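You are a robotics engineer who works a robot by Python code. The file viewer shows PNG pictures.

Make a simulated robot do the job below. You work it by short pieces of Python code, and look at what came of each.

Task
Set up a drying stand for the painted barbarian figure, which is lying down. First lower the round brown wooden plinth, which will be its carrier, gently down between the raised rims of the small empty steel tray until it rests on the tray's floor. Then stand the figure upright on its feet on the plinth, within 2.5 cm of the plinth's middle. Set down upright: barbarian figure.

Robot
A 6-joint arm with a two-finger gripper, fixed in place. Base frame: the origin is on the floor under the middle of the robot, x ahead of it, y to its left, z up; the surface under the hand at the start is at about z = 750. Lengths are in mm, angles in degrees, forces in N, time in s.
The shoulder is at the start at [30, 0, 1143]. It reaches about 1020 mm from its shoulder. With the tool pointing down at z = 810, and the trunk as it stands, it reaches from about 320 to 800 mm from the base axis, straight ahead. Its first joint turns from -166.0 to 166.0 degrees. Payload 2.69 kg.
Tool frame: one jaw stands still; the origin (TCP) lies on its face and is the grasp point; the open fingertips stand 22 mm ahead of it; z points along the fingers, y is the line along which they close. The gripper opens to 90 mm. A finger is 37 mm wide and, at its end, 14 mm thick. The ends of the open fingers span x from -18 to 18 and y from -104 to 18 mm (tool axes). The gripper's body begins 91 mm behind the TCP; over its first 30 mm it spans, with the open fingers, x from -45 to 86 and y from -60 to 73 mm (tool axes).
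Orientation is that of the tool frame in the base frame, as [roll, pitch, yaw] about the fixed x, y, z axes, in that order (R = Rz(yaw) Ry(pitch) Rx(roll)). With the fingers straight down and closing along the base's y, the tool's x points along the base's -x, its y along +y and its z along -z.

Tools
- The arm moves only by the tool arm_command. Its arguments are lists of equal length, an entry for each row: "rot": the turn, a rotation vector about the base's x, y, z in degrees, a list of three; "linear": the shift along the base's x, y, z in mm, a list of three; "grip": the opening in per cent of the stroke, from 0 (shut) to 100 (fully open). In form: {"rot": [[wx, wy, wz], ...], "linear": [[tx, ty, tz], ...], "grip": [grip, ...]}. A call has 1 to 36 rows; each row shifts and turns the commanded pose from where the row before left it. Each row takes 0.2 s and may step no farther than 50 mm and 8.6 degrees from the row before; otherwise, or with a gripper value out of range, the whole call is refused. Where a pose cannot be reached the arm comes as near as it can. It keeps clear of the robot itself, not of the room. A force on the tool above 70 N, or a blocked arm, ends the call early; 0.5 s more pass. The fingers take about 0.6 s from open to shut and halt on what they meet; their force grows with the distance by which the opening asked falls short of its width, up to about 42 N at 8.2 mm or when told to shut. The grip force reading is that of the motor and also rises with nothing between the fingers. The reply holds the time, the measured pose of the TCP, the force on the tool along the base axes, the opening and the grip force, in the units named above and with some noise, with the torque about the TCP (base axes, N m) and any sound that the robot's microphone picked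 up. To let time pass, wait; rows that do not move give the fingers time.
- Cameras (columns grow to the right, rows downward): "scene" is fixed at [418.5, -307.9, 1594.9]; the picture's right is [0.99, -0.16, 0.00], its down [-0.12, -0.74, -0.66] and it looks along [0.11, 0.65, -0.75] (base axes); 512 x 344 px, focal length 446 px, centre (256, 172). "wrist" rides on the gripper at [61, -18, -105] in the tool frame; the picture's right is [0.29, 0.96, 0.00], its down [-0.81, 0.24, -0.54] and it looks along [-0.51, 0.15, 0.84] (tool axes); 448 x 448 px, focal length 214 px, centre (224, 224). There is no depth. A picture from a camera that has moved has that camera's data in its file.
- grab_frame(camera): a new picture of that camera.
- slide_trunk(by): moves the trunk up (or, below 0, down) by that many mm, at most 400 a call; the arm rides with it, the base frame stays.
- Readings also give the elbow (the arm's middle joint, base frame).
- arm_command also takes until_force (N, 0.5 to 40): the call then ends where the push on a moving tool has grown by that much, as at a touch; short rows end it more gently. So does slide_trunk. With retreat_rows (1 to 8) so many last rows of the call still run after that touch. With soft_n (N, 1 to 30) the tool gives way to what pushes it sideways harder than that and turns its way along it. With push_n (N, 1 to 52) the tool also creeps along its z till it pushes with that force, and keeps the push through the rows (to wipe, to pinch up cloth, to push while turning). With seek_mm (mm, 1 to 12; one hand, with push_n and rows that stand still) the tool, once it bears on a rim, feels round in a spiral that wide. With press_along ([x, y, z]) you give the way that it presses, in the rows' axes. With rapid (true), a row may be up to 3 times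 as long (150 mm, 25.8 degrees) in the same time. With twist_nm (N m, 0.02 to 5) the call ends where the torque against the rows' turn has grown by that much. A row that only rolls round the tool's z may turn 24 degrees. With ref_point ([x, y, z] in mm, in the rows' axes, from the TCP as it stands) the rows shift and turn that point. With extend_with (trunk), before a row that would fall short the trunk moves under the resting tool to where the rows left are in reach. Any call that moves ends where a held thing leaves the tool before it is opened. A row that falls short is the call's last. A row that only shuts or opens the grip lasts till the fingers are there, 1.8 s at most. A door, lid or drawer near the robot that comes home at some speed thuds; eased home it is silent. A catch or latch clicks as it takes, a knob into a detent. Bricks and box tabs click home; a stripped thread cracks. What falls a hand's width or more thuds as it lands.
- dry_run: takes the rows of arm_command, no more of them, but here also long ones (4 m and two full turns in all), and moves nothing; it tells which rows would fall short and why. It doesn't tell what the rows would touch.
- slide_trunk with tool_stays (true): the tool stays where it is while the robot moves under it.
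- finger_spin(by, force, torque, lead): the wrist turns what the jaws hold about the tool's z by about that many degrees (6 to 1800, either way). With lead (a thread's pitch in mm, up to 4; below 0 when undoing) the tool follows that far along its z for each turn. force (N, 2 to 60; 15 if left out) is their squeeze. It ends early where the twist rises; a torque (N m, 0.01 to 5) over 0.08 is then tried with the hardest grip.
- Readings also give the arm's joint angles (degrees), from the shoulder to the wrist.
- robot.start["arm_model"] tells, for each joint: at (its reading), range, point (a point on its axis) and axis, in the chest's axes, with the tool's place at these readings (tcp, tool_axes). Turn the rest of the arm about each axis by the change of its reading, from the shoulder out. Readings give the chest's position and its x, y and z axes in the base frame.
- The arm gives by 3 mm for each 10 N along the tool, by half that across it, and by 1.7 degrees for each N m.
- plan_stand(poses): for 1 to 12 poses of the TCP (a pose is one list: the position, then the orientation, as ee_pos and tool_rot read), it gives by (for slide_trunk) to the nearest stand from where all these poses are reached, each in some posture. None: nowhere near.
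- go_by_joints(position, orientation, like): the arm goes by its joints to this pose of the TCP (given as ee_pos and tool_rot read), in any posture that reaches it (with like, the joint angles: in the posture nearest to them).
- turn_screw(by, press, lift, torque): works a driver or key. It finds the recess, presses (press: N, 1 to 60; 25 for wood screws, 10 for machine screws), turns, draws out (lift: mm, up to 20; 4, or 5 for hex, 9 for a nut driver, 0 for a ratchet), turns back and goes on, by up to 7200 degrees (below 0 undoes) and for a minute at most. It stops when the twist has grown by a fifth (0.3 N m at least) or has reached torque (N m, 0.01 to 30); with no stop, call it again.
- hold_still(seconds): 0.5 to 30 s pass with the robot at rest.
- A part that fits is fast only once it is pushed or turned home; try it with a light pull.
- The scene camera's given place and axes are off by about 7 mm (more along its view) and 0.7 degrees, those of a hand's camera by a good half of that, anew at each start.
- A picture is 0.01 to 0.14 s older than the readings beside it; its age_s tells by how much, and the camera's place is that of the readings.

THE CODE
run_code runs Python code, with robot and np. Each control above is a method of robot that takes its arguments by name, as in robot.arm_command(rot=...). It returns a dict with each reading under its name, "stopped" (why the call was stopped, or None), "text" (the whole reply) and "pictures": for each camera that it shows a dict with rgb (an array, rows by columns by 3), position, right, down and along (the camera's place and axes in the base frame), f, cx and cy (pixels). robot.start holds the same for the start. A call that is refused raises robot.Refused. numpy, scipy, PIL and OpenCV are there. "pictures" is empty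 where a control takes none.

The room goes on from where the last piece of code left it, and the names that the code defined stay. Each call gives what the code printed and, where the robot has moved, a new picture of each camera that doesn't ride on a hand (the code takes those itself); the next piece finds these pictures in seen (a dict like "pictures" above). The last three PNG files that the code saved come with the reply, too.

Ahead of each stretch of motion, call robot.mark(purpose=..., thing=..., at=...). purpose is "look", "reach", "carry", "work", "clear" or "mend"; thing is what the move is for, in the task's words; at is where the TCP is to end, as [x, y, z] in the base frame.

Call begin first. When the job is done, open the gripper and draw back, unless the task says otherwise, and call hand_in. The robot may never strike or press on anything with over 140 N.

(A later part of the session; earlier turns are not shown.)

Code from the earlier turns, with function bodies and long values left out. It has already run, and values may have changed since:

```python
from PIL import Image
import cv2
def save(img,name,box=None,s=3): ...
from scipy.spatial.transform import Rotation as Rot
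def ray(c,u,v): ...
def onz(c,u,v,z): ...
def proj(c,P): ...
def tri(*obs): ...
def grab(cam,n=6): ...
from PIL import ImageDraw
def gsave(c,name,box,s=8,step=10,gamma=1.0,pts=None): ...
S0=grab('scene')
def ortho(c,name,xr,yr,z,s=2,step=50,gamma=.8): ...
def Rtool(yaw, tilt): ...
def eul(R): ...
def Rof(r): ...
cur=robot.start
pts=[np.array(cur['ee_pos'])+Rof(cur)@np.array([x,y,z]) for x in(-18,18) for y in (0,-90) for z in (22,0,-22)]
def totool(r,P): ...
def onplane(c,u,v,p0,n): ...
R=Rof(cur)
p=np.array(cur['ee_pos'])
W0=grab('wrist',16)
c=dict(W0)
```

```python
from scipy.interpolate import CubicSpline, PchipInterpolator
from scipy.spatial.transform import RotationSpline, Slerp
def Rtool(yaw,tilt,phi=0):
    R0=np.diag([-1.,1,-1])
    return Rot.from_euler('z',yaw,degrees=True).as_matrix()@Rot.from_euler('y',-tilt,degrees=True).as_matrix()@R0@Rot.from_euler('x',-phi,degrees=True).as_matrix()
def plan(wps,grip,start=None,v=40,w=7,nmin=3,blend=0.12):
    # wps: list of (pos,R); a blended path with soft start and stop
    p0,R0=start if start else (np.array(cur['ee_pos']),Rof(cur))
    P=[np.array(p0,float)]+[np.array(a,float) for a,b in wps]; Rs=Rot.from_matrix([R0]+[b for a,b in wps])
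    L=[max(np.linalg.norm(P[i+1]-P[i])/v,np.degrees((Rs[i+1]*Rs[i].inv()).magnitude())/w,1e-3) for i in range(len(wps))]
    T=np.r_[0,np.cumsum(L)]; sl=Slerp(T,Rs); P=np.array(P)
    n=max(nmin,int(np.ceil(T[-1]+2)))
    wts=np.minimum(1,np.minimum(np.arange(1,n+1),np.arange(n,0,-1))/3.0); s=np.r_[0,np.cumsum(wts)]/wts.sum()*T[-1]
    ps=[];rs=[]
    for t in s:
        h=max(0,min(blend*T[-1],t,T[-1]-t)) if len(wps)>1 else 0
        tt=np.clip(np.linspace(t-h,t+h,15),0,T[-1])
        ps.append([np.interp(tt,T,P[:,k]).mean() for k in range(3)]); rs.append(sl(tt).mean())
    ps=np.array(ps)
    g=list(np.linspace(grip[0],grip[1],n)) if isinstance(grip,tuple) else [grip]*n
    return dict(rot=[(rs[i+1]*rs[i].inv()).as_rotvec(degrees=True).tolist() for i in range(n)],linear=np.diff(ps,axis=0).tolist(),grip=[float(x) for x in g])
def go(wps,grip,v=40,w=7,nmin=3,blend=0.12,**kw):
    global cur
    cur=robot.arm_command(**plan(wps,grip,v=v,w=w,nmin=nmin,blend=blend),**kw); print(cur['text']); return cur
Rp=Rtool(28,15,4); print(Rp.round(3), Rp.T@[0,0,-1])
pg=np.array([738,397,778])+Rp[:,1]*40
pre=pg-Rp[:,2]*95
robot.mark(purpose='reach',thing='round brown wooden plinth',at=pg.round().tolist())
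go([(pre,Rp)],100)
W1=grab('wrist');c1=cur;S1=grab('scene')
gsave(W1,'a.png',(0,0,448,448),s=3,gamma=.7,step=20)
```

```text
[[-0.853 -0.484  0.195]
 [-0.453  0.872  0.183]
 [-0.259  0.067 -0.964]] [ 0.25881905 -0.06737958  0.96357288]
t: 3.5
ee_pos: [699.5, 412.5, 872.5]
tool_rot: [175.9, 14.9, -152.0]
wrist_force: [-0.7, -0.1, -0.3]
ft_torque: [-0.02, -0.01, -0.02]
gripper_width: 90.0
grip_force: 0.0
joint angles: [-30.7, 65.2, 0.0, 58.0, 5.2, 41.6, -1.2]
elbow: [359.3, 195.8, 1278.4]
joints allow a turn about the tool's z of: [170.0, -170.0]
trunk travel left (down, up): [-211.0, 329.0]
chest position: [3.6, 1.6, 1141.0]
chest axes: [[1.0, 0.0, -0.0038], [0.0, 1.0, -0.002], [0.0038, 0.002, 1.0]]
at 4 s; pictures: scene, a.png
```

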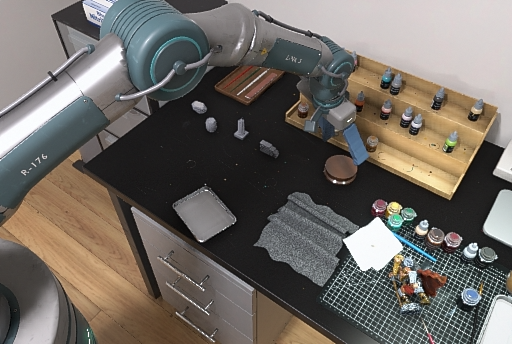

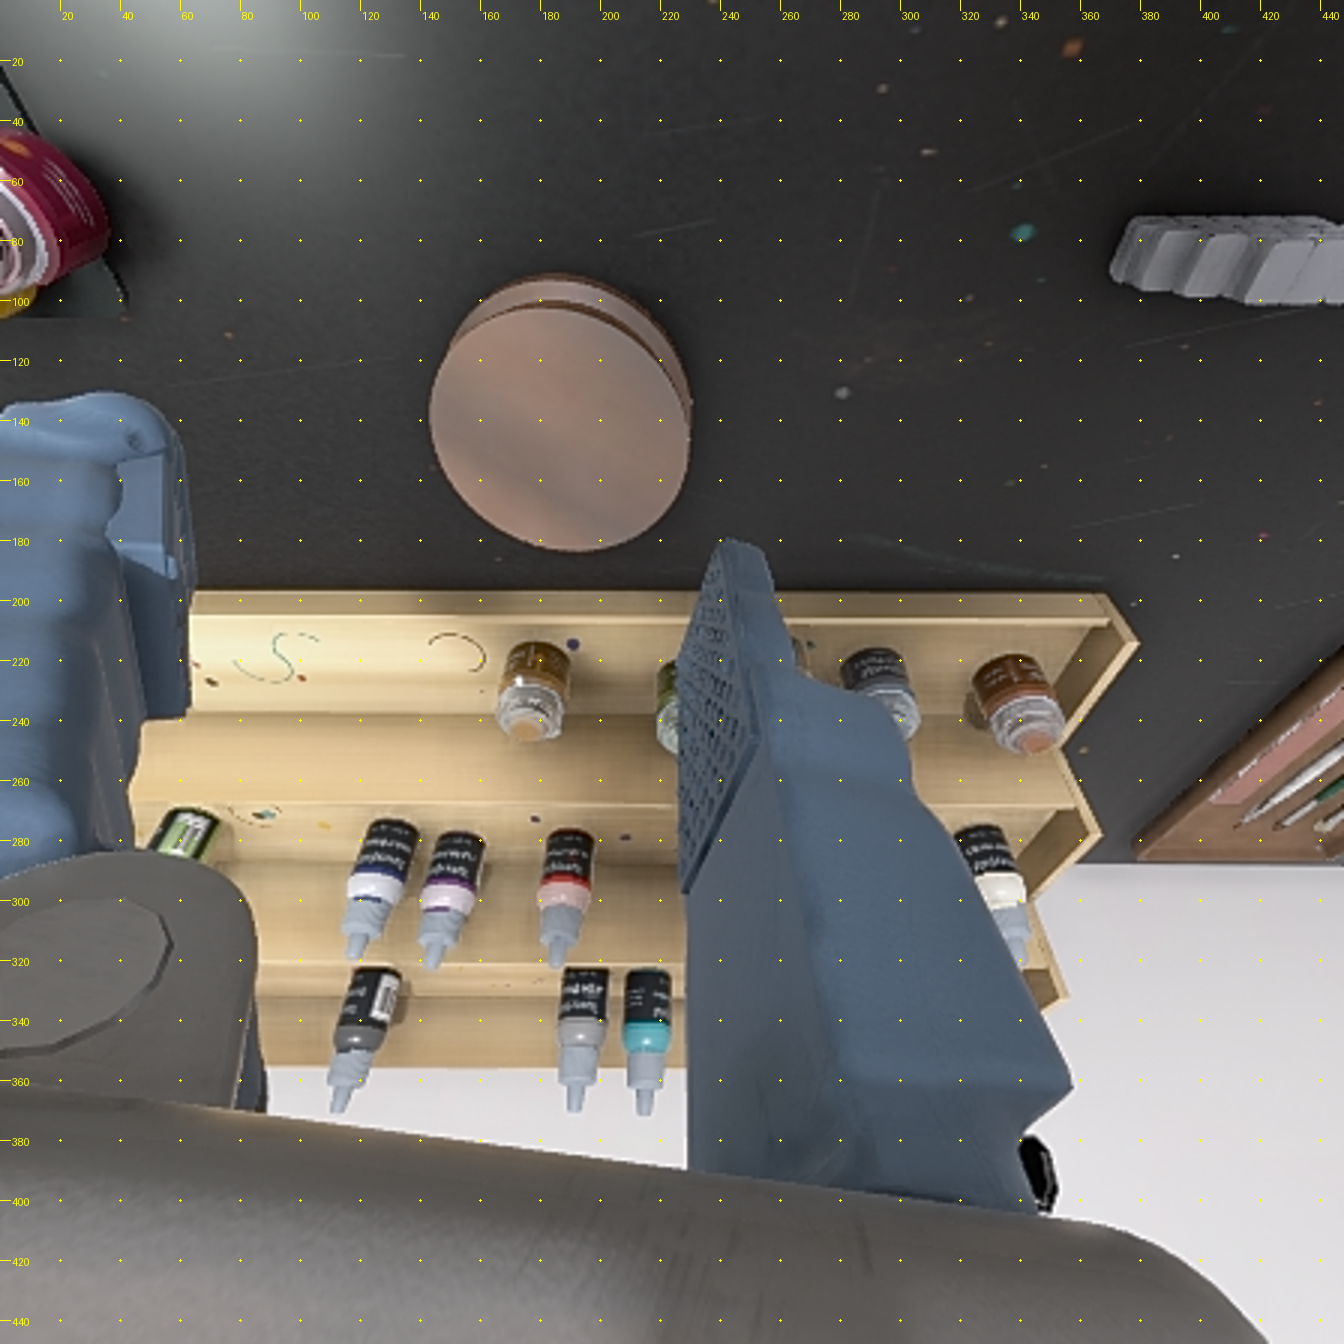

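```python
from scipy.optimize import least_squares
from scipy.ndimage import map_coordinates, gaussian_filter
for k,a,b,s in [('teal2',(216,269.4),(340.8,77.3),(285.3,162.4)),('orange',(208.2,261.2),(357.5,15.7),(278.4,171.4)),('white',(211,284.4),(280.7,131),(308.4,159.3))]:
    print(k,tri((W0,*a),(W1,*b)),tri((S0,*s),(W1,*b)))
def edgepts(c,C,r,rng=3,angs=None,ch=lambda a:a[...,0]):
    img=ch(np.asarray(c['rgb'],float)); out=[]
    cc=proj(c,C)
    for a in (angs if angs is not None else np.arange(0,360,6)):
        e=np.array([np.cos(np.radians(a)),np.sin(np.radians(a)),0]); q=proj(c,np.array(C)+r*e)
        n=q-cc; n/=np.linalg.norm(n); ts=np.arange(-rng,rng,.1)
        v=map_coordinates(img,[q[1]+ts*n[1]-.5,q[0]+ts*n[0]-.5],order=3)
        g=-np.gradient(gaussian_filter(v,3)); out.append(q+ts[np.argmax(g)]*n)
    return np.array(out)
def fitc(c,pts,z):
    Q=np.array([onz(c,*q,z) for q in pts])[:,:2]
    s=least_squares(lambda x:np.linalg.norm(Q-x[:2],axis=1)-x[2],[*Q.mean(0),40],loss='soft_l1',f_scale=.4)
    return s.x.round(2),np.median(abs(s.fun)).round(2)
x,_=fitc(W1,[(143,138),(183,102.3),(229.7,147),(192,183.5)],775)
e1=edgepts(W1,[x[0],x[1],775],x[2],1.8)
x,_=fitc(W0,[(172,300),(199.2,303),(185,292.7),(186,310.6)],775); e0=edgepts(W0,[x[0],x[1],775],x[2],1.5)
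x,_=fitc(S0,[(325,166),(357.6,167.5),(341,154.7),(341,178.4)],775); es=edgepts(S0,[x[0],x[1],775],x[2],1.5)
for z in [765,770,775,780,785]: print(z,fitc(W1,e1,z),fitc(W0,e0,z),fitc(S0,es,z))
gsave(W1,'a.png',(130,80,245,195),s=9,gamma=.6)
R=Rof(cur)
pts=[np.array(cur['ee_pos'])+R@np.array([x,y,z]) for x in(-16,16) for y,z in ((0,22),(-104,8),(-98,13))]
gsave(S1,'b.png',(295,90,385,195),s=9,gamma=.6,pts=pts)
```

```text
teal2 (array([603.5, 451.9, 751.2]), [array([-0.6, -0.5]), array([0.8, 2.6])]) (array([610. , 439. , 759.6]), [array([-2.3, -2. ]), array([-10.8,  -1.1])])
orange (array([580.3, 423.7, 751.8]), [array([-0.6, -0.3]), array([0.8, 2.8])]) (array([587.4, 414.3, 756.6]), [array([-2.3, -2. ]), array([-12.6,  -0.1])])
white (array([662.8, 453.6, 753.4]), [array([-0.5, -0.5]), array([0.7, 2. ])]) (array([672.4, 454. , 740. ]), [array([-3.5, -0.8]), array([-9.2,  2.9])])
765 (array([734.57, 397.21,  40.99]), np.float64(0.12)) (array([747.66, 399.17,  40.75]), np.float64(0.26)) (array([748.34, 390.32,  39.9 ]), np.float64(0.31))
770 (array([731.95, 395.96,  39.92]), np.float64(0.12)) (array([741.05, 398.61,  40.26]), np.float64(0.25)) (array([746.35, 386.11,  39.66]), np.float64(0.31))
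775 (array([729.34, 394.71,  38.85]), np.float64(0.11)) (array([734.45, 398.06,  39.78]), np.float64(0.25)) (array([744.37, 381.9 ,  39.42]), np.float64(0.3))
780 (array([726.73, 393.46,  37.77]), np.float64(0.11)) (array([727.84, 397.51,  39.29]), np.float64(0.25)) (array([742.38, 377.7 ,  39.18]), np.float64(0.3))
785 (array([724.12, 392.21,  36.7 ]), np.float64(0.11)) (array([721.23, 396.96,  38.81]), np.float64(0.24)) (array([740.39, 373.49,  38.94]), np.float64(0.3))
at 4 s; pictures: a.png, b.png
```

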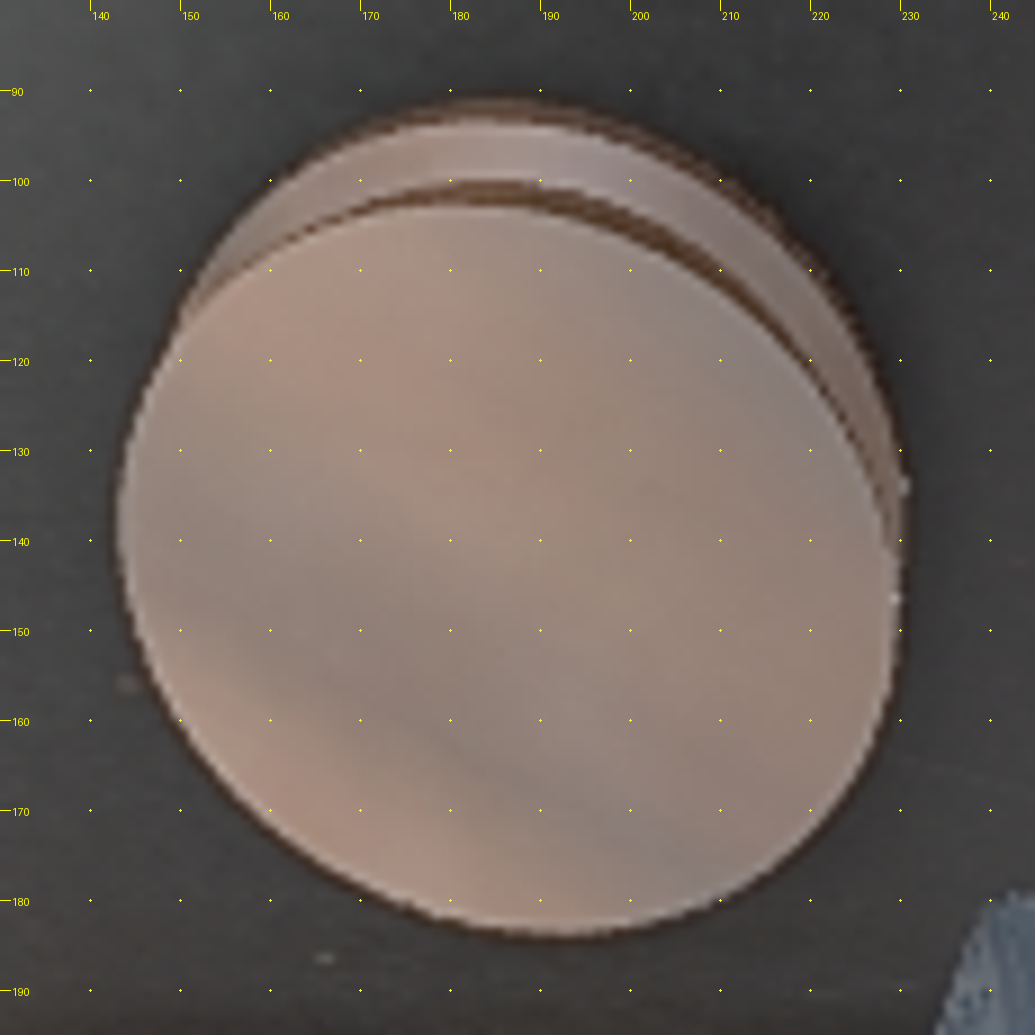

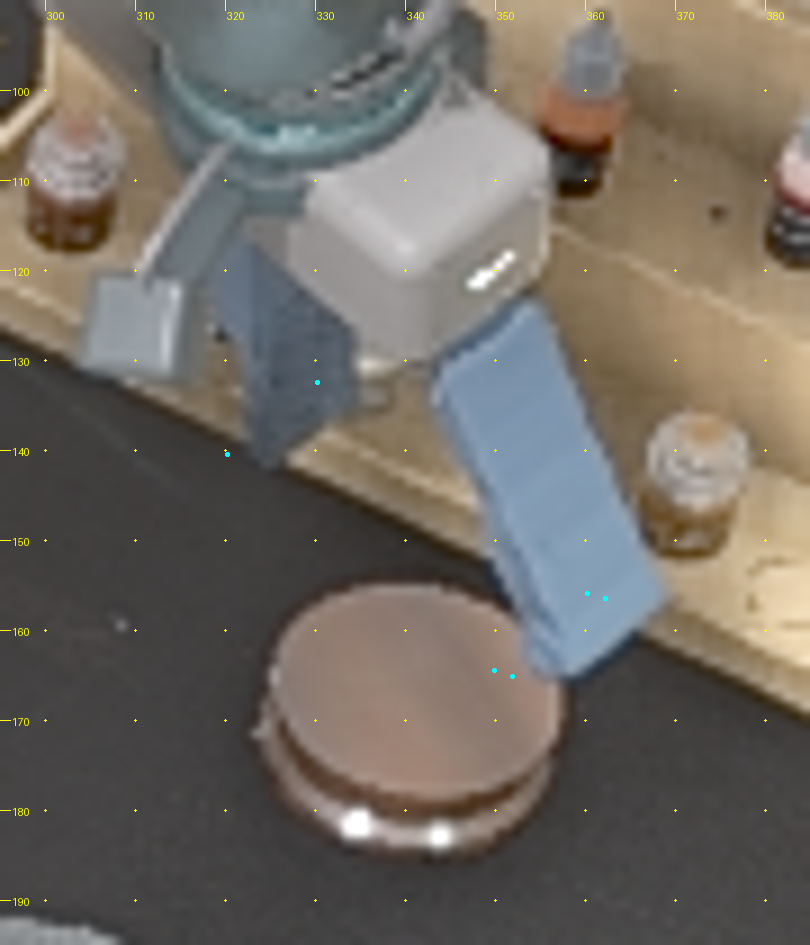

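```python
c0=robot.start
def blob(c,u,v,r=3):
    a=np.asarray(c['rgb'],float); x0,y0=int(u)-r,int(v)-r
    w=a[y0:y0+2*r+1,x0:x0+2*r+1]; bg=np.median(np.r_[w[0],w[-1],w[:,0],w[:,-1]],0)
    d=np.linalg.norm(w-bg,axis=2); d=np.clip(d-.3*d.max(),0,None)
    yy,xx=np.mgrid[:2*r+1,:2*r+1]
    return (x0+.5+(d*xx).sum()/d.sum(), y0+.5+(d*yy).sum()/d.sum())
views={'S':(S0,None),'W0':(W0,c0),'W1':(W1,c1)}
feat={'white':{'S':(205.4,184.4),'W0':(223.3,200.3)},'peach':{'S':(225.2,179.4),'W0':(220,219.4)},'teal':{'S':(265.4,186.4),'W0':(196.5,246.3)},
'teal2':{'W0':(216,269.4),'W1':(340.8,77.3),'S':(285.3,162.4)},'orange':{'W0':(208.2,261.2),'W1':(357.5,15.7),'S':(278.4,171.4)},'white2':{'W0':(211,284.4),'W1':(280.7,131),'S':(308.4,159.3)},
'spot':{'S':(372.7,245.9),'W0':(111.4,284.4)}}
for k,f in feat.items():
    for v in f: f[v]=blob(views[v][0],*f[v],r=6 if v=='W1' else 2)
ontable={k:0 for k in feat}; ontable['spot']=3
feat['pen']={'S':(436.5,260.8),'W0':(90.5,307.5)}
feat['corner']={'S':(83.5,165.3),'W0':(342,52)}; ontable['corner']=0
feat['corner2']={'S':(247.6,42.4),'W0':(390,302)}; ontable['corner2']=0
feat['pot']={'S':(373,137.7),'W1':(175.5,243),'W0':(198.3,330)}
def corr(c,r,x):
    c=dict(c)
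    if r is None: dR=Rot.from_rotvec(x[3:6],degrees=True).as_matrix(); dp=x[0:3]
    else: R=Rof(r); dR=Rot.from_rotvec(R@x[9:12],degrees=True).as_matrix(); dp=R@x[6:9]
    c['position']=c['position']+dp
    for k in ['right','down','along']: c[k]=dR@c[k]
    return c
def tw(r,q): return np.array(r['ee_pos'])+np.asarray(q,float)@Rof(r).T
def resid(x,verbose=False):
    C={k:corr(*v,x) for k,v in views.items()}; out=[x[0:3]/4.5,x[3:6]/.45,x[6:9]/2.5,x[9:12]/.25,[(x[12]-750)/5]]
    for i,(k,f) in enumerate(feat.items()):
        X=x[20+3*i:23+3*i]
        for v,uv in f.items():
            e=proj(C[v],X)-uv; out.append(e/(.35 if v in('S','W0') else .8)/(1 if i<7 else 2))
            if verbose: print(k,v,e.round(2),X.round(1))
        if k in ontable: out.append([(X[2]-x[12]-ontable[k])/(.3 if ontable[k]==0 else 1.5)])
    for v,e,sg in [('W1',e1,1.5),('W0',e0,5),('S',es,5)]:
        Q=np.array([onz(C[v],*q,x[15]) for q in e[::3]])[:,:2]; out.append((np.linalg.norm(Q-x[13:15],axis=1)-x[16])/sg*1.7)
    hw,yf,zt=x[17:20]; out.append([(hw-17)/1.5,(yf-1)/2,(zt-22)/1])
    for v,r,sx,uv,sg in [('S',c0,-1,(123.5,100.3),1),('S',c1,1,(324.7,142.3),1),('S',c1,-1,(335,134.7),1),('W0',c0,1,(239.5,180.5),1),('W0',c0,-1,(225,220),1)]:
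        e=proj(C[v],tw(r,[sx*hw,yf,zt]))-uv; out.append(e/sg)
        if verbose: print('tip',v,e.round(2))
    return np.concatenate(out)
x0=np.r_[np.zeros(12),750,729,395,777,38.5,17,0,22,np.concatenate([tri(*[(views[v][0],*uv) for v,uv in f.items()])[0] for f in feat.values()])]
s=least_squares(resid,x0,loss='soft_l1'); X=s.x; resid(X,True); print(X[:20].round(2),s.cost)
print(np.sqrt(np.diag(np.linalg.inv(s.jac.T@s.jac)))[:20].round(2))
```

```text
white S [ 0.05 -0.5 ] [399.2 409.2 749. ]
white W0 [-0.19 -0.15] [399.2 409.2 749. ]
peach S [0.18 0.07] [448.8 416.6 749.1]
peach W0 [ 0.11 -0.15] [448.8 416.6 749.1]
teal S [-0.08 -0.08] [543.5 379.9 749. ]
teal W0 [-0.1   0.07] [543.5 379.9 749. ]
teal2 W0 [ 0.02 -0.05] [607.4 450.8 749.1]
teal2 W1 [-0.02 -0.13] [607.4 450.8 749.1]
teal2 S [ 0.08 -0.11] [607.4 450.8 749.1]
orange W0 [-0.03 -0.03] [584.1 422.9 749.1]
orange W1 [0.04 0.04] [584.1 422.9 749.1]
orange S [0.02 0.  ] [584.1 422.9 749.1]
white2 W0 [ 0.1  -0.07] [668.  452.6 749.1]
white2 W1 [-0.7  -0.24] [668.  452.6 749.1]
white2 S [-0.11 -0.24] [668.  452.6 749.1]
spot S [ 0.06 -0.06] [747.7 175.5 752.3]
spot W0 [-0.02 -0.14] [747.7 175.5 752.3]
pen S [-0.01  0.02] [867.6 117.  757.2]
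pen W0 [0.01 0.04] [867.6 117.  757.2]
corner S [-0.68  0.63] [ 93.8 517.2 749.1]
corner W0 [0.14 0.4 ] [ 93.8 517.2 749.1]
corner2 S [-0.06  0.26] [ 586.  1009.5  749.1]
corner2 W0 [0.09 0.23] [ 586.  1009.5  749.1]
pot S [0.04 0.66] [833.5 457.5 795. ]
pot W1 [ 1.16 -0.22] [833.5 457.5 795. ]
pot W0 [-0.    1.13] [833.5 457.5 795. ]
tip S [0.34 0.63]
tip S [0.58 0.51]
tip S [-0.08  0.48]
tip W0 [-0.   -0.02]
tip W0 [0.33 0.65]
[ 1.8000e+00  4.9700e+00 -2.5200e+00  2.1000e-01  1.5000e-01  7.1000e-01
 -5.2400e+00 -2.7300e+00  5.0000e-02  5.0000e-02  3.2000e-01  3.0000e-02
  7.4908e+02  7.3530e+02  3.9458e+02  7.7340e+02  3.9280e+01  1.5290e+01
  6.5000e-01  2.1920e+01] 11.89924397317237
[3.82 4.15 3.54 0.21 0.2  0.19 0.95 1.84 1.81 0.17 0.11 0.12 1.92 1.62
 1.88 2.33 0.36 0.55 1.71 0.96]
at 4 s; pictures: none, as the robot has not moved
```

```python
np.set_printoptions(suppress=True,precision=2)
Sc=corr(S0,None,X);W0c=corr(W0,c0,X);W1c=corr(W1,c1,X)
ring=[(151,112),(160,101.5),(170,95.6),(185,93.3),(200,96.3),(212,103),(222,114),(228,127)]
bot=[(170,93.7),(185,90.5),(200,93.2),(212,99.7),(222,110.5),(228,121.5)]
for z in [749,753,757,761]: print(z,fitc(W1c,ring,z),[np.linalg.norm(onz(W1c,*q,z)[:2]-X[13:15]).round(1) for q in ring[1::2]],[np.linalg.norm(onz(W1c,*q,z)[:2]-X[13:15]).round(1) for q in bot[1::2]])
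ts=[(170.5,205),(206.5,184.5),(238.5,221),(200.5,244)];tw_=[(206.8,157.5),(217.5,203.5),(160.5,213),(144,169.8)]
TC=np.array([tri((Sc,*a),(W0c,*b))[0] for a,b in zip(ts,tw_)]);print(TC,TC.mean(0),np.linalg.norm(TC-np.roll(TC,1,0),axis=1))
R=Rof(c0);p=np.array(c0['ee_pos'])
for uv,x in [((55,145),15.5),((55,152),15.5),((55,182),15.5),((48,135),15.5),((64,195),-15.5),((63,238),-15.5),((251,245),15.5),((227,297),-15.5)]:
    print(uv,totool(c0,onplane(W0c,*uv,p+x*R[:,0],R[:,0])))
ortho(W0c,'a.png',(290,490),(210,430),762,s=4,step=20)
ortho(Sc,'b.png',(290,490),(210,430),762,s=4,step=20)
ortho(Sc,'c.png',(700,920),(-60,180),765,s=4,step=20)
```

```text
749 (array([737.52, 395.07,  40.75]), np.float64(0.11)) [np.float64(39.7), np.float64(38.7), np.float64(38.7), np.float64(38.9)] [np.float64(40.9), np.float64(40.9), np.float64(40.5)]
753 (array([735.66, 394.19,  39.97]), np.float64(0.11)) [np.float64(40.1), np.float64(39.9), np.float64(39.9), np.float64(39.4)] [np.float64(42.0), np.float64(42.1), np.float64(41.1)]
757 (array([733.8 , 393.31,  39.19]), np.float64(0.11)) [np.float64(40.6), np.float64(41.1), np.float64(41.1), np.float64(39.8)] [np.float64(43.1), np.float64(43.3), np.float64(41.7)]
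761 (array([731.93, 392.44,  38.41]), np.float64(0.1)) [np.float64(41.1), np.float64(42.2), np.float64(42.3), np.float64(40.4)] [np.float64(44.3), np.float64(44.5), np.float64(42.4)]
[[314.1 350.3 759. ]
 [402.6 397.  763. ]
 [465.3 280.4 759.7]
 [375.8 234.1 757.2]] [389.45 315.45 759.72] [131.58 100.15 132.43 100.8 ]
(55, 145) [ 15.5 -90.8  -2.6]
(55, 152) [ 15.5 -86.2 -10.2]
(55, 182) [ 15.5 -71.  -34.6]
(48, 135) [  15.5 -100.2    7.3]
(64, 195) [-15.5 -94.4   5.4]
(63, 238) [-15.5 -75.  -28.3]
(251, 245) [ 15.5   0.6 -43.9]
(227, 297) [-15.5   1.1 -42.7]
at 4 s; pictures: a.png, b.png, c.png
```

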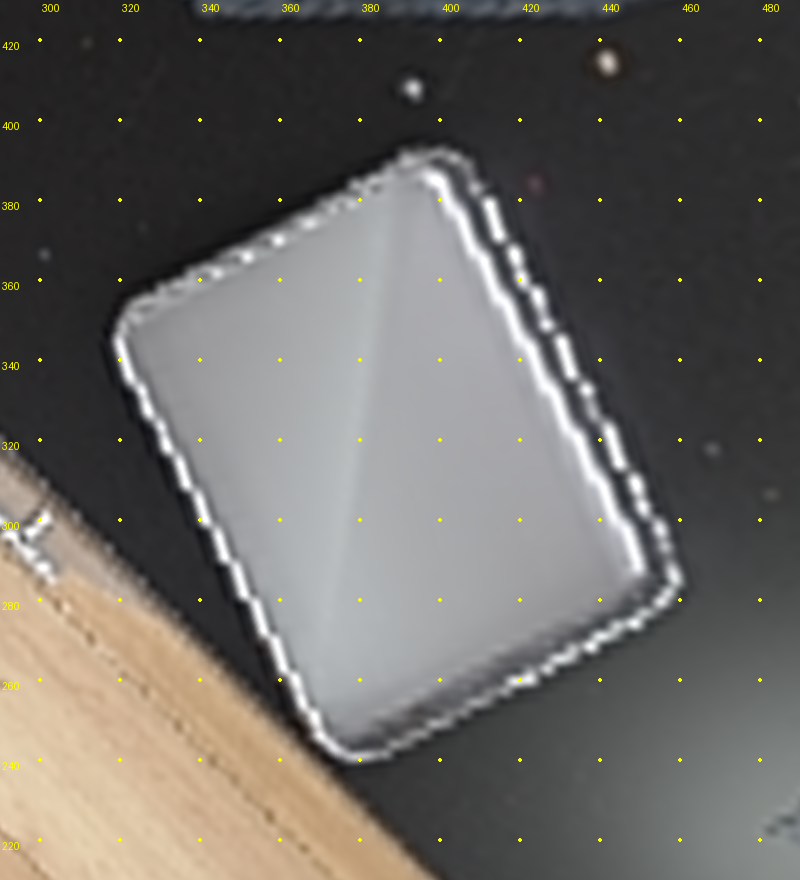

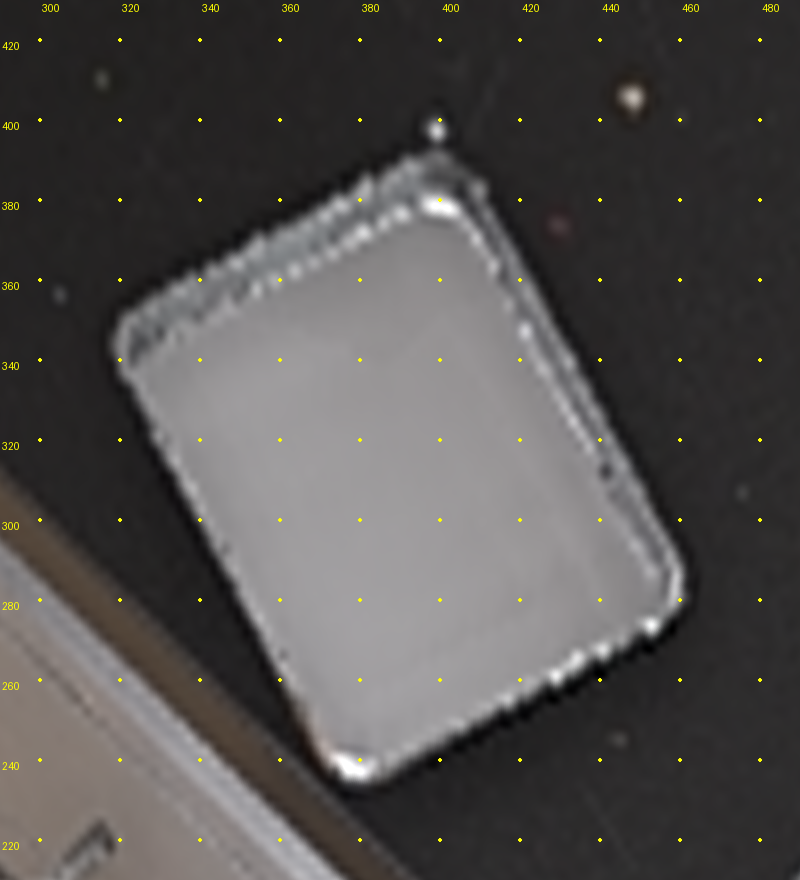

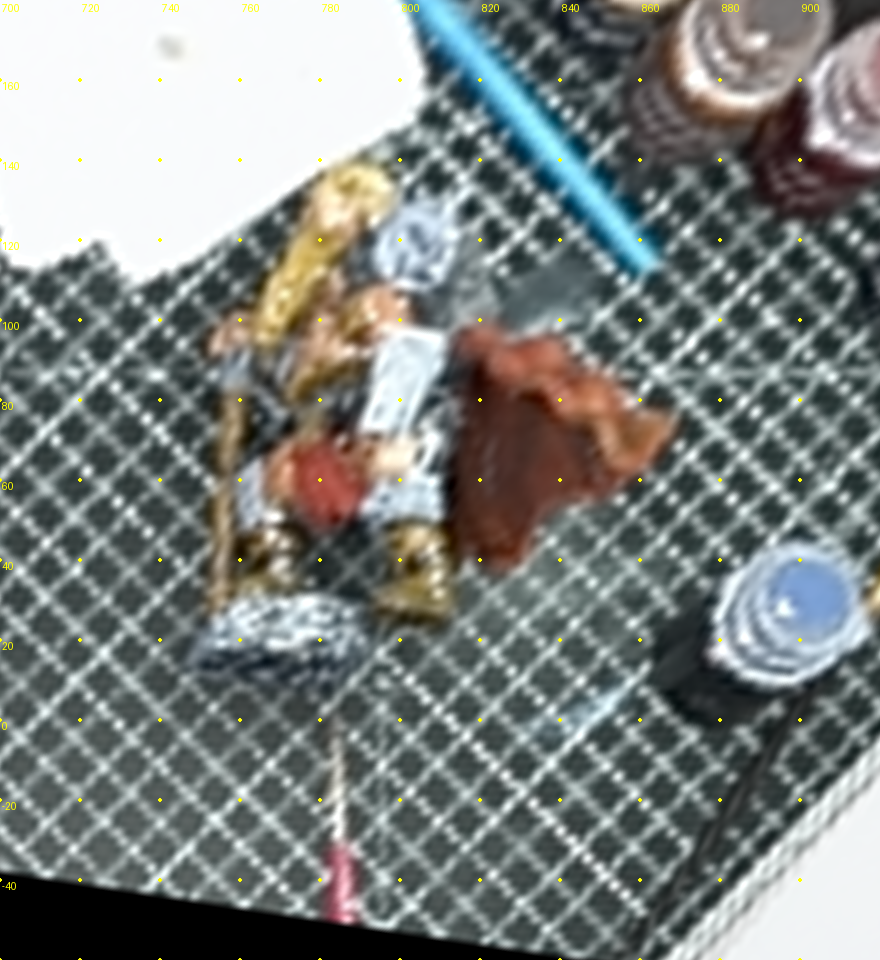

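```python
Rp=Rtool(28,15,6); u=np.array([np.cos(np.radians(118)),np.sin(np.radians(118)),0])
edge=np.array([X[13],X[14],X[15]])+X[16]*u
pg=edge-Rp@np.array([0,0.7-4,7.0])
robot.mark(purpose='reach',thing='round brown wooden plinth',at=pg.round().tolist())
go([(pg-Rp[:,2]*25+u*2,Rp),(pg,Rp)],100,v=16)
W2=grab('wrist');c2=cur;S2=grab('scene')
W2c=corr(W2,c2,X)
circ=lambda C,r:[np.array(C)+r*np.array([np.cos(a),np.sin(a),0]) for a in np.linspace(0,2*np.pi,36,endpoint=False)]
gsave(W2c,'a.png',(0,60,340,340),s=4,gamma=.7,step=20,pts=circ(X[13:16],X[16]))
gsave(S2,'b.png',(295,120,385,205),s=9,gamma=.6)
print(pg)
```

```text
t: 6.5
ee_pos: [712.2, 431.8, 779.9]
tool_rot: [174.2, 15.2, -152.0]
wrist_force: [0.8, -0.3, -0.9]
ft_torque: [0.0, -0.02, 0.02]
gripper_width: 90.0
grip_force: 0.0
joint angles: [-30.8, 78.4, 0.0, 45.0, 7.7, 41.2, -3.1]
elbow: [378.6, 206.9, 1186.2]
joints allow a turn about the tool's z of: [170.0, -170.0]
trunk travel left (down, up): [-211.0, 329.0]
chest position: [3.7, 1.7, 1141.0]
chest axes: [[1.0, 0.0, -0.004], [0.0, 1.0, -0.0021], [0.004, 0.0021, 1.0]]
[714.   430.62 780.46]
at 7 s; pictures: scene, a.png, b.png
```

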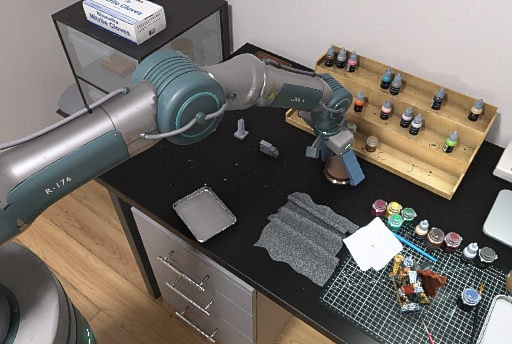

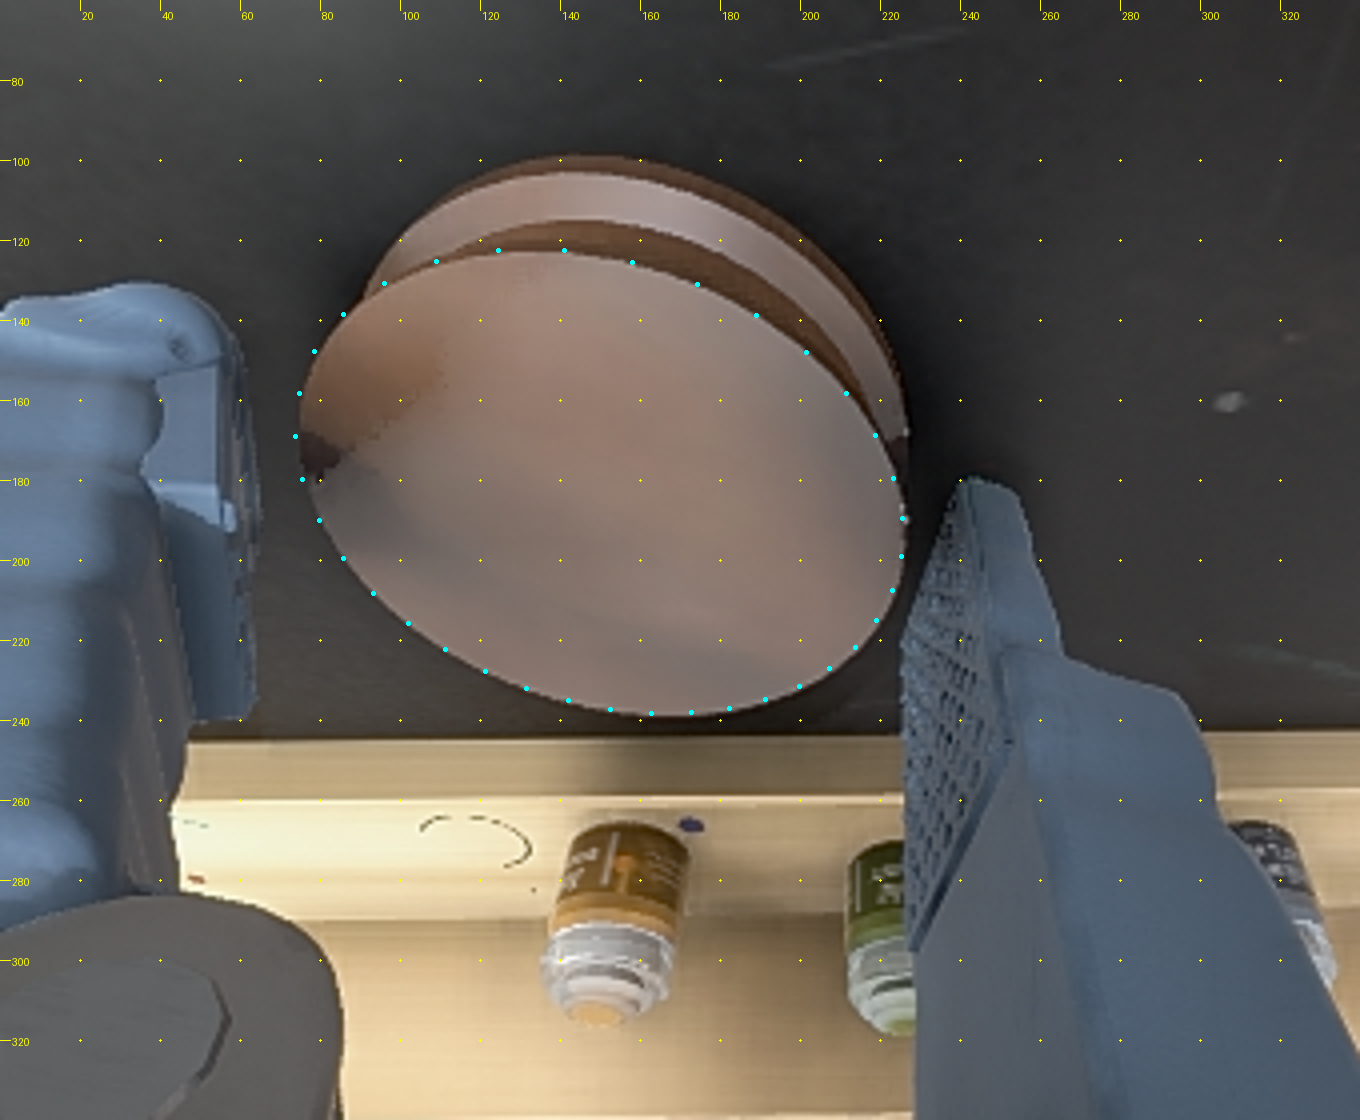

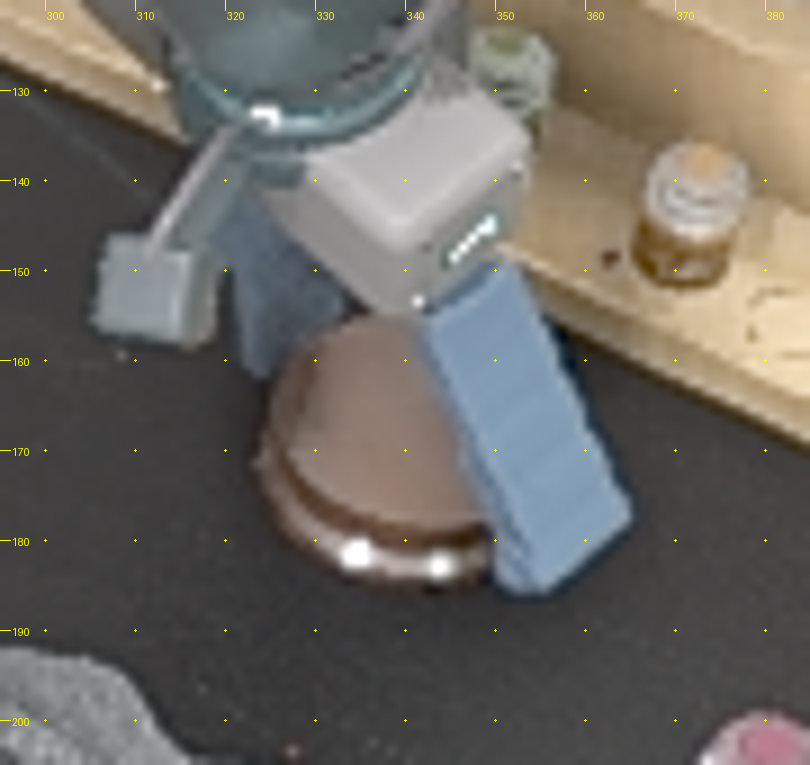

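```python
d=(-u*4.5)
cur=robot.arm_command(rot=[[0,0,0]]*5,linear=[(d*.5).tolist(),(d*.5).tolist()]+[[0,0,0]]*3,grip=[100,95,89,83,78]);print(cur['text'])
W3=grab('wrist');c3=cur;W3c=corr(W3,c3,X)
gsave(W3c,'a.png',(0,60,340,340),s=4,gamma=.7,step=20,pts=circ(X[13:16],X[16]))
```

```text
t: 8.5
ee_pos: [716.6, 426.7, 779.4]
tool_rot: [174.1, 14.9, -152.1]
wrist_force: [-0.2, 0.3, -0.4]
mean force: [0.0, 0.0, 0.25]
ft_torque: [-0.02, -0.06, 0.0]
gripper_width: 76.7
grip_force: 40.4
joint angles: [-30.3, 78.7, 0.0, 44.2, 7.9, 42.0, -3.6]
elbow: [382.3, 204.3, 1181.8]
joints allow a turn about the tool's z of: [170.0, -170.0]
trunk travel left (down, up): [-211.0, 329.0]
chest position: [3.8, 1.8, 1141.0]
chest axes: [[1.0, 0.0, -0.004], [0.0, 1.0, -0.0022], [0.004, 0.0022, 1.0]]
at 9 s; pictures: scene, a.png
```

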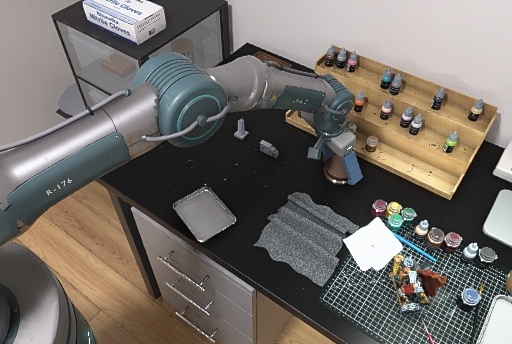

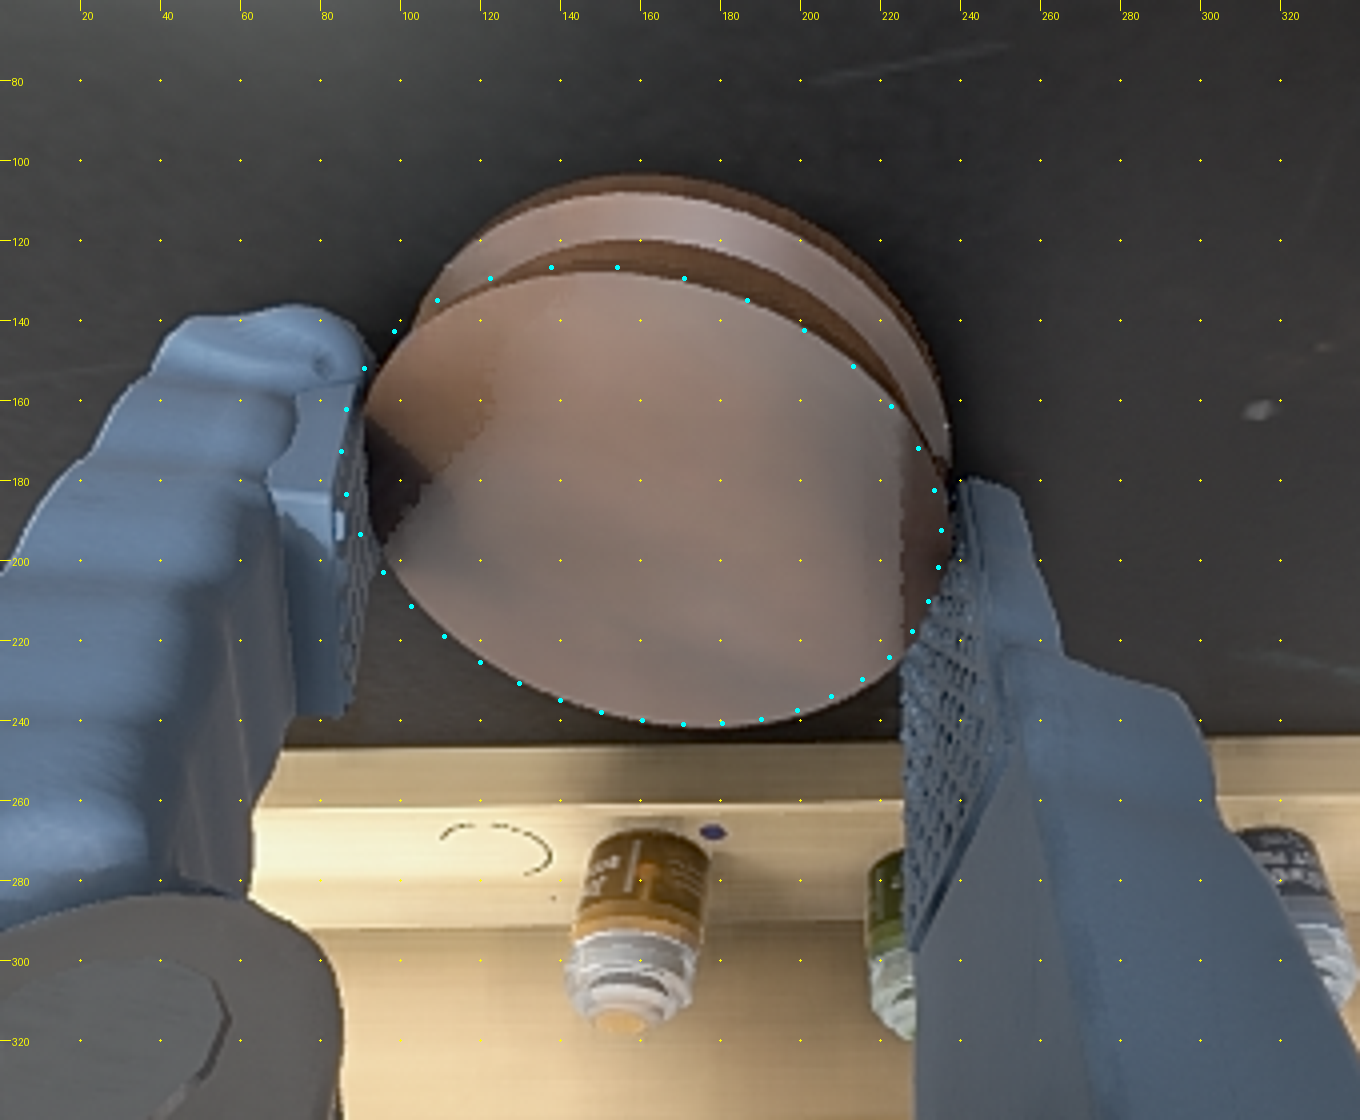

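```python
def plinth_fit(c,z):
    x,_=fitc(c,[(90.5,172),(150,127.6),(237.2,195),(178,241.8)],z)
    e=edgepts(c,[x[0],x[1],z],x[2],2.5); return fitc(c,e,z),e
(pc,_),e3=plinth_fit(W3c,X[15]); print(pc)
ptool=totool(c3,[pc[0],pc[1],X[15]]); print(ptool)
R3=Rof(c3)
tray=np.array([388.5,315.3])
place=np.r_[tray,X[15]+1.2]-R3@ptool
p3=np.array(cur['ee_pos'])
wps=[(p3+[-5,-2,75],R3),(place+[25,6,75],R3),(place+[0,0,38],R3)]
print(robot.dry_run(**plan(wps,78,v=28))['text'])
robot.mark(purpose='carry',thing='round brown wooden plinth',at=place.round().tolist())
go(wps,78,v=28,blend=.08)
W4=grab('wrist');c4=cur;W4c=corr(W4,c4,X);S4=grab('scene')
gsave(W4c,'a.png',(0,0,340,300),s=4,gamma=.7,step=20,pts=circ(tw(c4,ptool),pc[2])+list(TC))
gsave(S4,'b.png',(150,150,270,260),s=8,gamma=.7)
```

```text
[734.73 396.2   39.27]
[ -0.1 -35.9   2.6]
would fall short: row 17 (row 17: the arm can't take that pose from this posture; short by 16.0 mm and 0.0 degrees; another posture of the arm reaches the last pose; with extend_with the robot looks for a place from which the rows are in reach)
t: 12.2
ee_pos: [392.6, 352.8, 849.7]
tool_rot: [174.6, 14.6, -152.1]
wrist_force: [0.2, -0.1, -0.3]
ft_torque: [0.0, 0.03, 0.01]
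gripper_width: 76.7
grip_force: 40.1
joint angles: [-43.8, 40.1, 0.0, 123.0, 44.5, 1.7, -29.2]
elbow: [239.4, 201.3, 1425.8]
out of reach, approached as far as the arm can: row 16 (row 16: the arm can't take that pose from this posture; short by 8.0 mm and 0.0 degrees)
joints allow a turn about the tool's z of: [260.0, -150.0]
trunk travel left (down, up): [-211.0, 329.0]
chest position: [2.1, 3.5, 1142.1]
chest axes: [[1.0, 0.0, -0.0024], [0.0, 1.0, -0.0019], [0.0024, 0.0019, 1.0]]
at 12 s; pictures: scene, a.png, b.png
```

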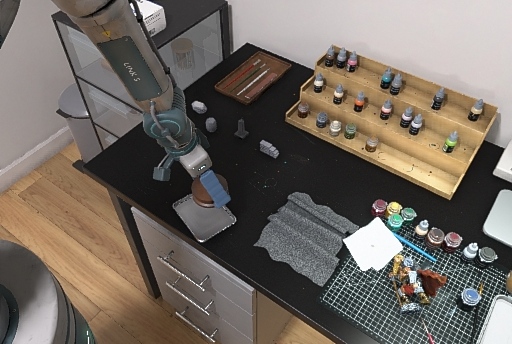

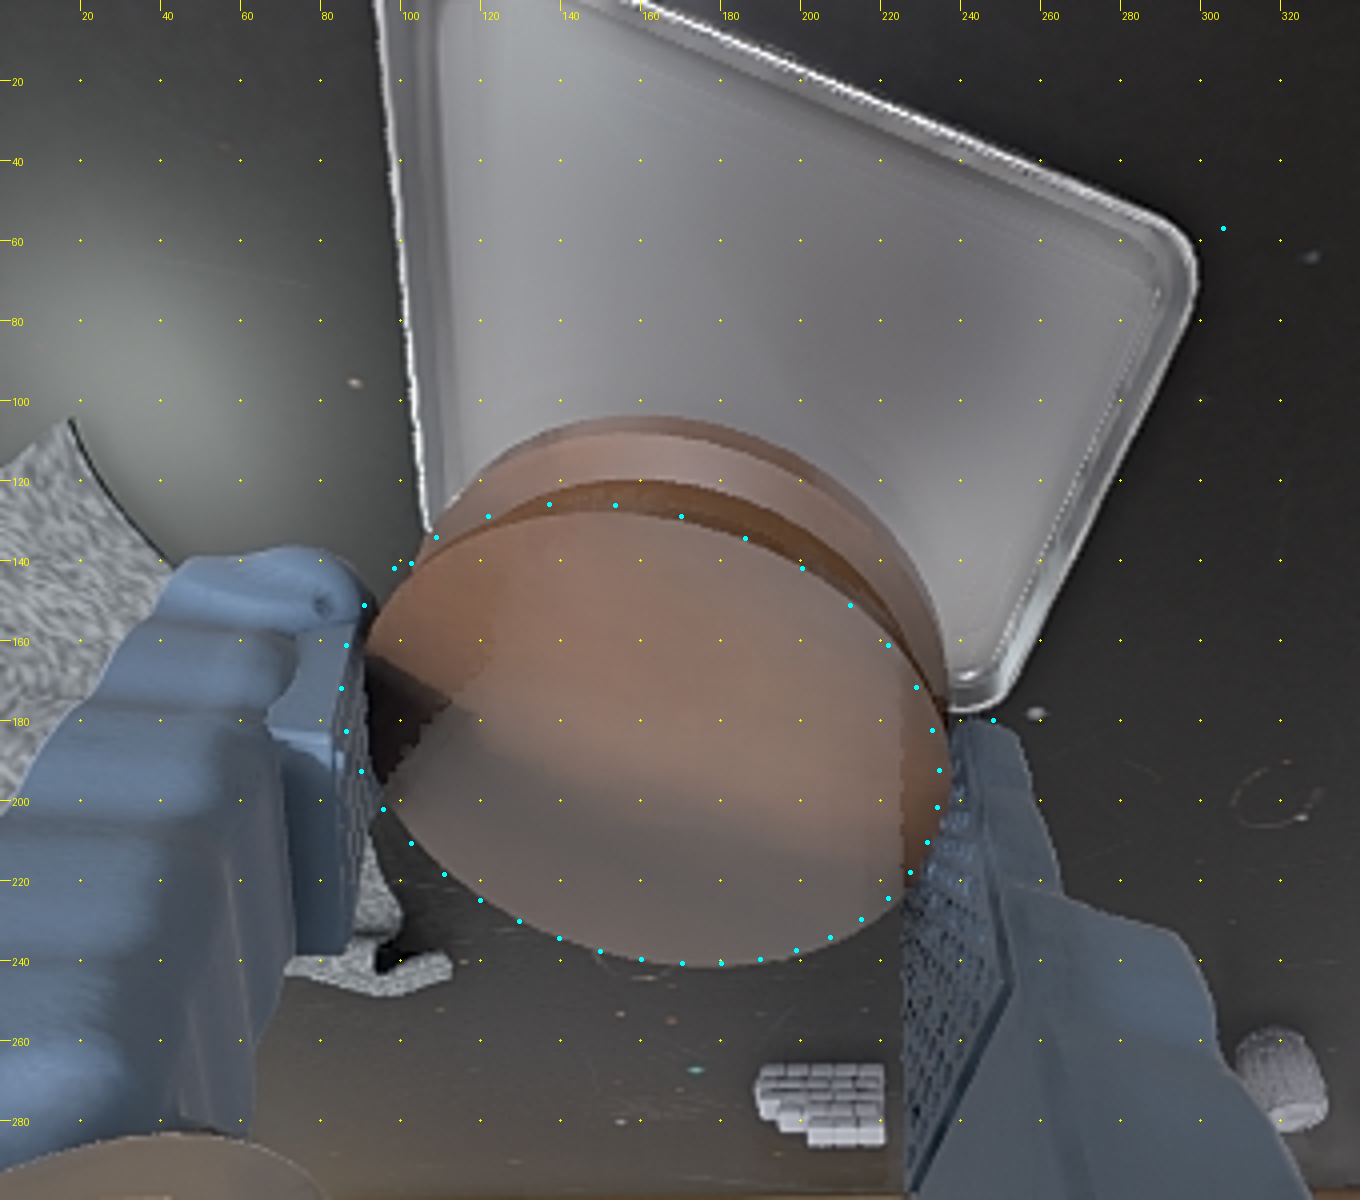

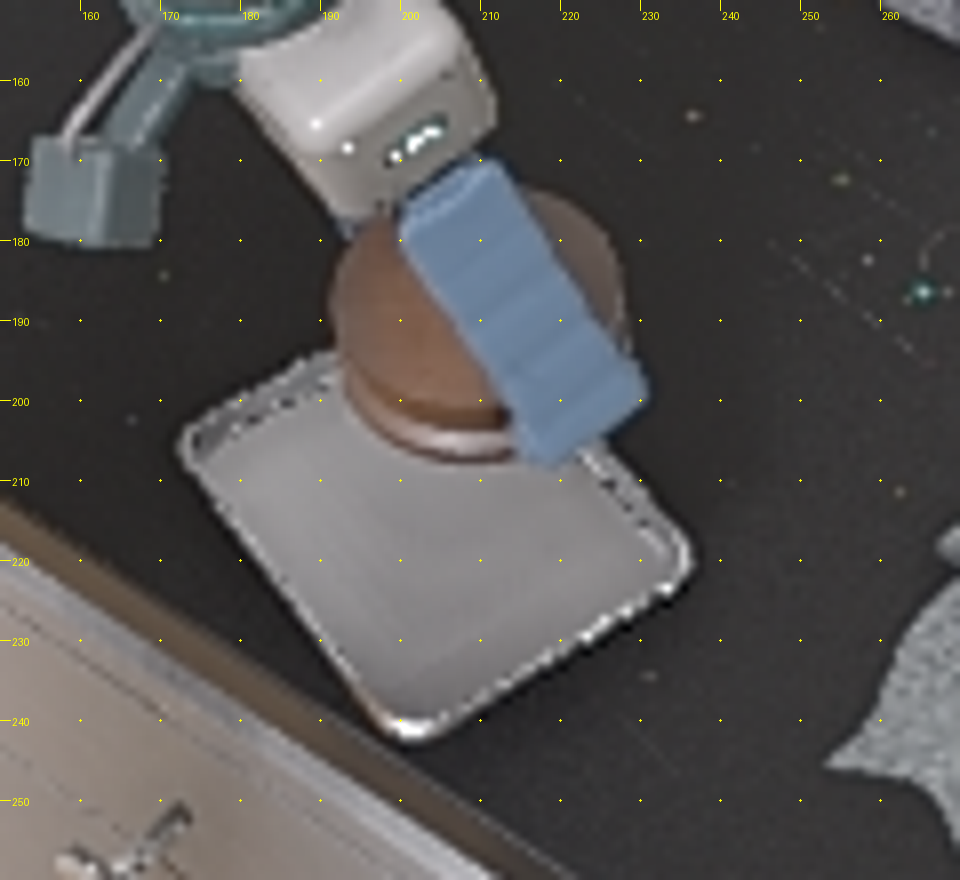

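```python
AM=robot.start['arm_model']; JI=[0,1,3,4,5,6]
def fk(q,chest,full=False):
    Rr=np.eye(3); t=np.zeros(3); pts=[]
    for j,qq in zip(JI,q):
        a=np.array(AM['axis'][j]);a=a/np.linalg.norm(a);p=np.array(AM['point'][j])
        pts.append(Rr@p+t+chest)
        Rj=Rot.from_rotvec(a*np.radians(qq-AM['at'][j])).as_matrix()
        t=Rr@(p-Rj@p)+t; Rr=Rr@Rj
    P=Rr@np.array(AM['tcp'])+t+chest; Rt=Rr@np.array(AM['tool_axes']).T
    return (P,Rt,np.array(pts)) if full else (P,Rt)
def qof(r): return np.array(r['joint angles'])[JI]
def ik(P,Rt,q0,chest):
    def f(q):
        p,r=fk(q,chest); return np.r_[p-P,Rot.from_matrix(r@Rt.T).as_rotvec()*300,(q-q0)*1e-3]
    s=least_squares(f,q0,method='lm'); return s.x,np.linalg.norm(s.fun[:6])
print(fk(qof(cur),np.array(cur['chest position'])),cur['ee_pos'],Rof(cur))
for dz in [0,-60,-100,-140,-200]:
    ch=np.array(cur['chest position'])+[0,0,dz]
    print(dz,ik(np.array(cur['ee_pos']),Rof(cur),np.array([-43,40,115,10,15,0.]),ch),ik(place,R3,np.array([-43,40,115,10,15,0.]),ch))
ortho(W4c,'a.png',(290,490),(210,430),761,s=4,step=20)
print(onz(W4c,259,178.3,749),onz(W4c,174,267.3,749))
```

```text
(array([390.14, 353.55, 852.75]), array([[-0.85, -0.49,  0.18],
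       [-0.45,  0.87,  0.2 ],
       [-0.26,  0.09, -0.96]])) [392.6, 352.8, 849.7] [[-0.86 -0.49  0.18]
 [-0.45  0.87  0.2 ]
 [-0.25  0.09 -0.96]]
0 (array([-43.48,  40.62, 122.5 ,  41.22,   2.  , -26.14]), np.float64(0.0004668706725788859)) (array([-44.65,  49.58, 123.62,  -8.89,  -9.13,  24.96]), np.float64(5.868718273473145e-05))
-60 (array([-43.49,  32.53, 123.31,   8.57,   8.89,   6.61]), np.float64(1.2640361715935356e-05)) (array([-44.66,  40.75, 126.14, -27.4 ,  -3.05,  43.55]), np.float64(0.0003818383905144573))
-100 (array([-43.49,  27.45, 123.05,   5.39,  14.19,   9.85]), np.float64(1.446188472246729e-05)) (array([-44.65,  34.98, 127.02,  32.89,   2.59, -16.69]), np.float64(0.00023662337344783403))
-140 (array([-43.49,  22.74, 122.15,   3.9 ,  19.79,  11.4 ]), np.float64(1.3141419476290568e-05)) (array([-44.66,  29.42, 127.24,  10.63,   7.65,   5.65]), np.float64(1.0323121922977564e-05))
-200 (array([-43.49,  16.49, 119.63,   2.76,  28.54,  12.65]), np.float64(1.1614003298311828e-05)) (array([-44.66,  21.67, 126.33,   5.04,  16.23,  11.35]), np.float64(1.5182740634258927e-05))
[398.98 411.89 749.  ] [607.58 453.43 749.  ]
at 12 s; pictures: a.png
```

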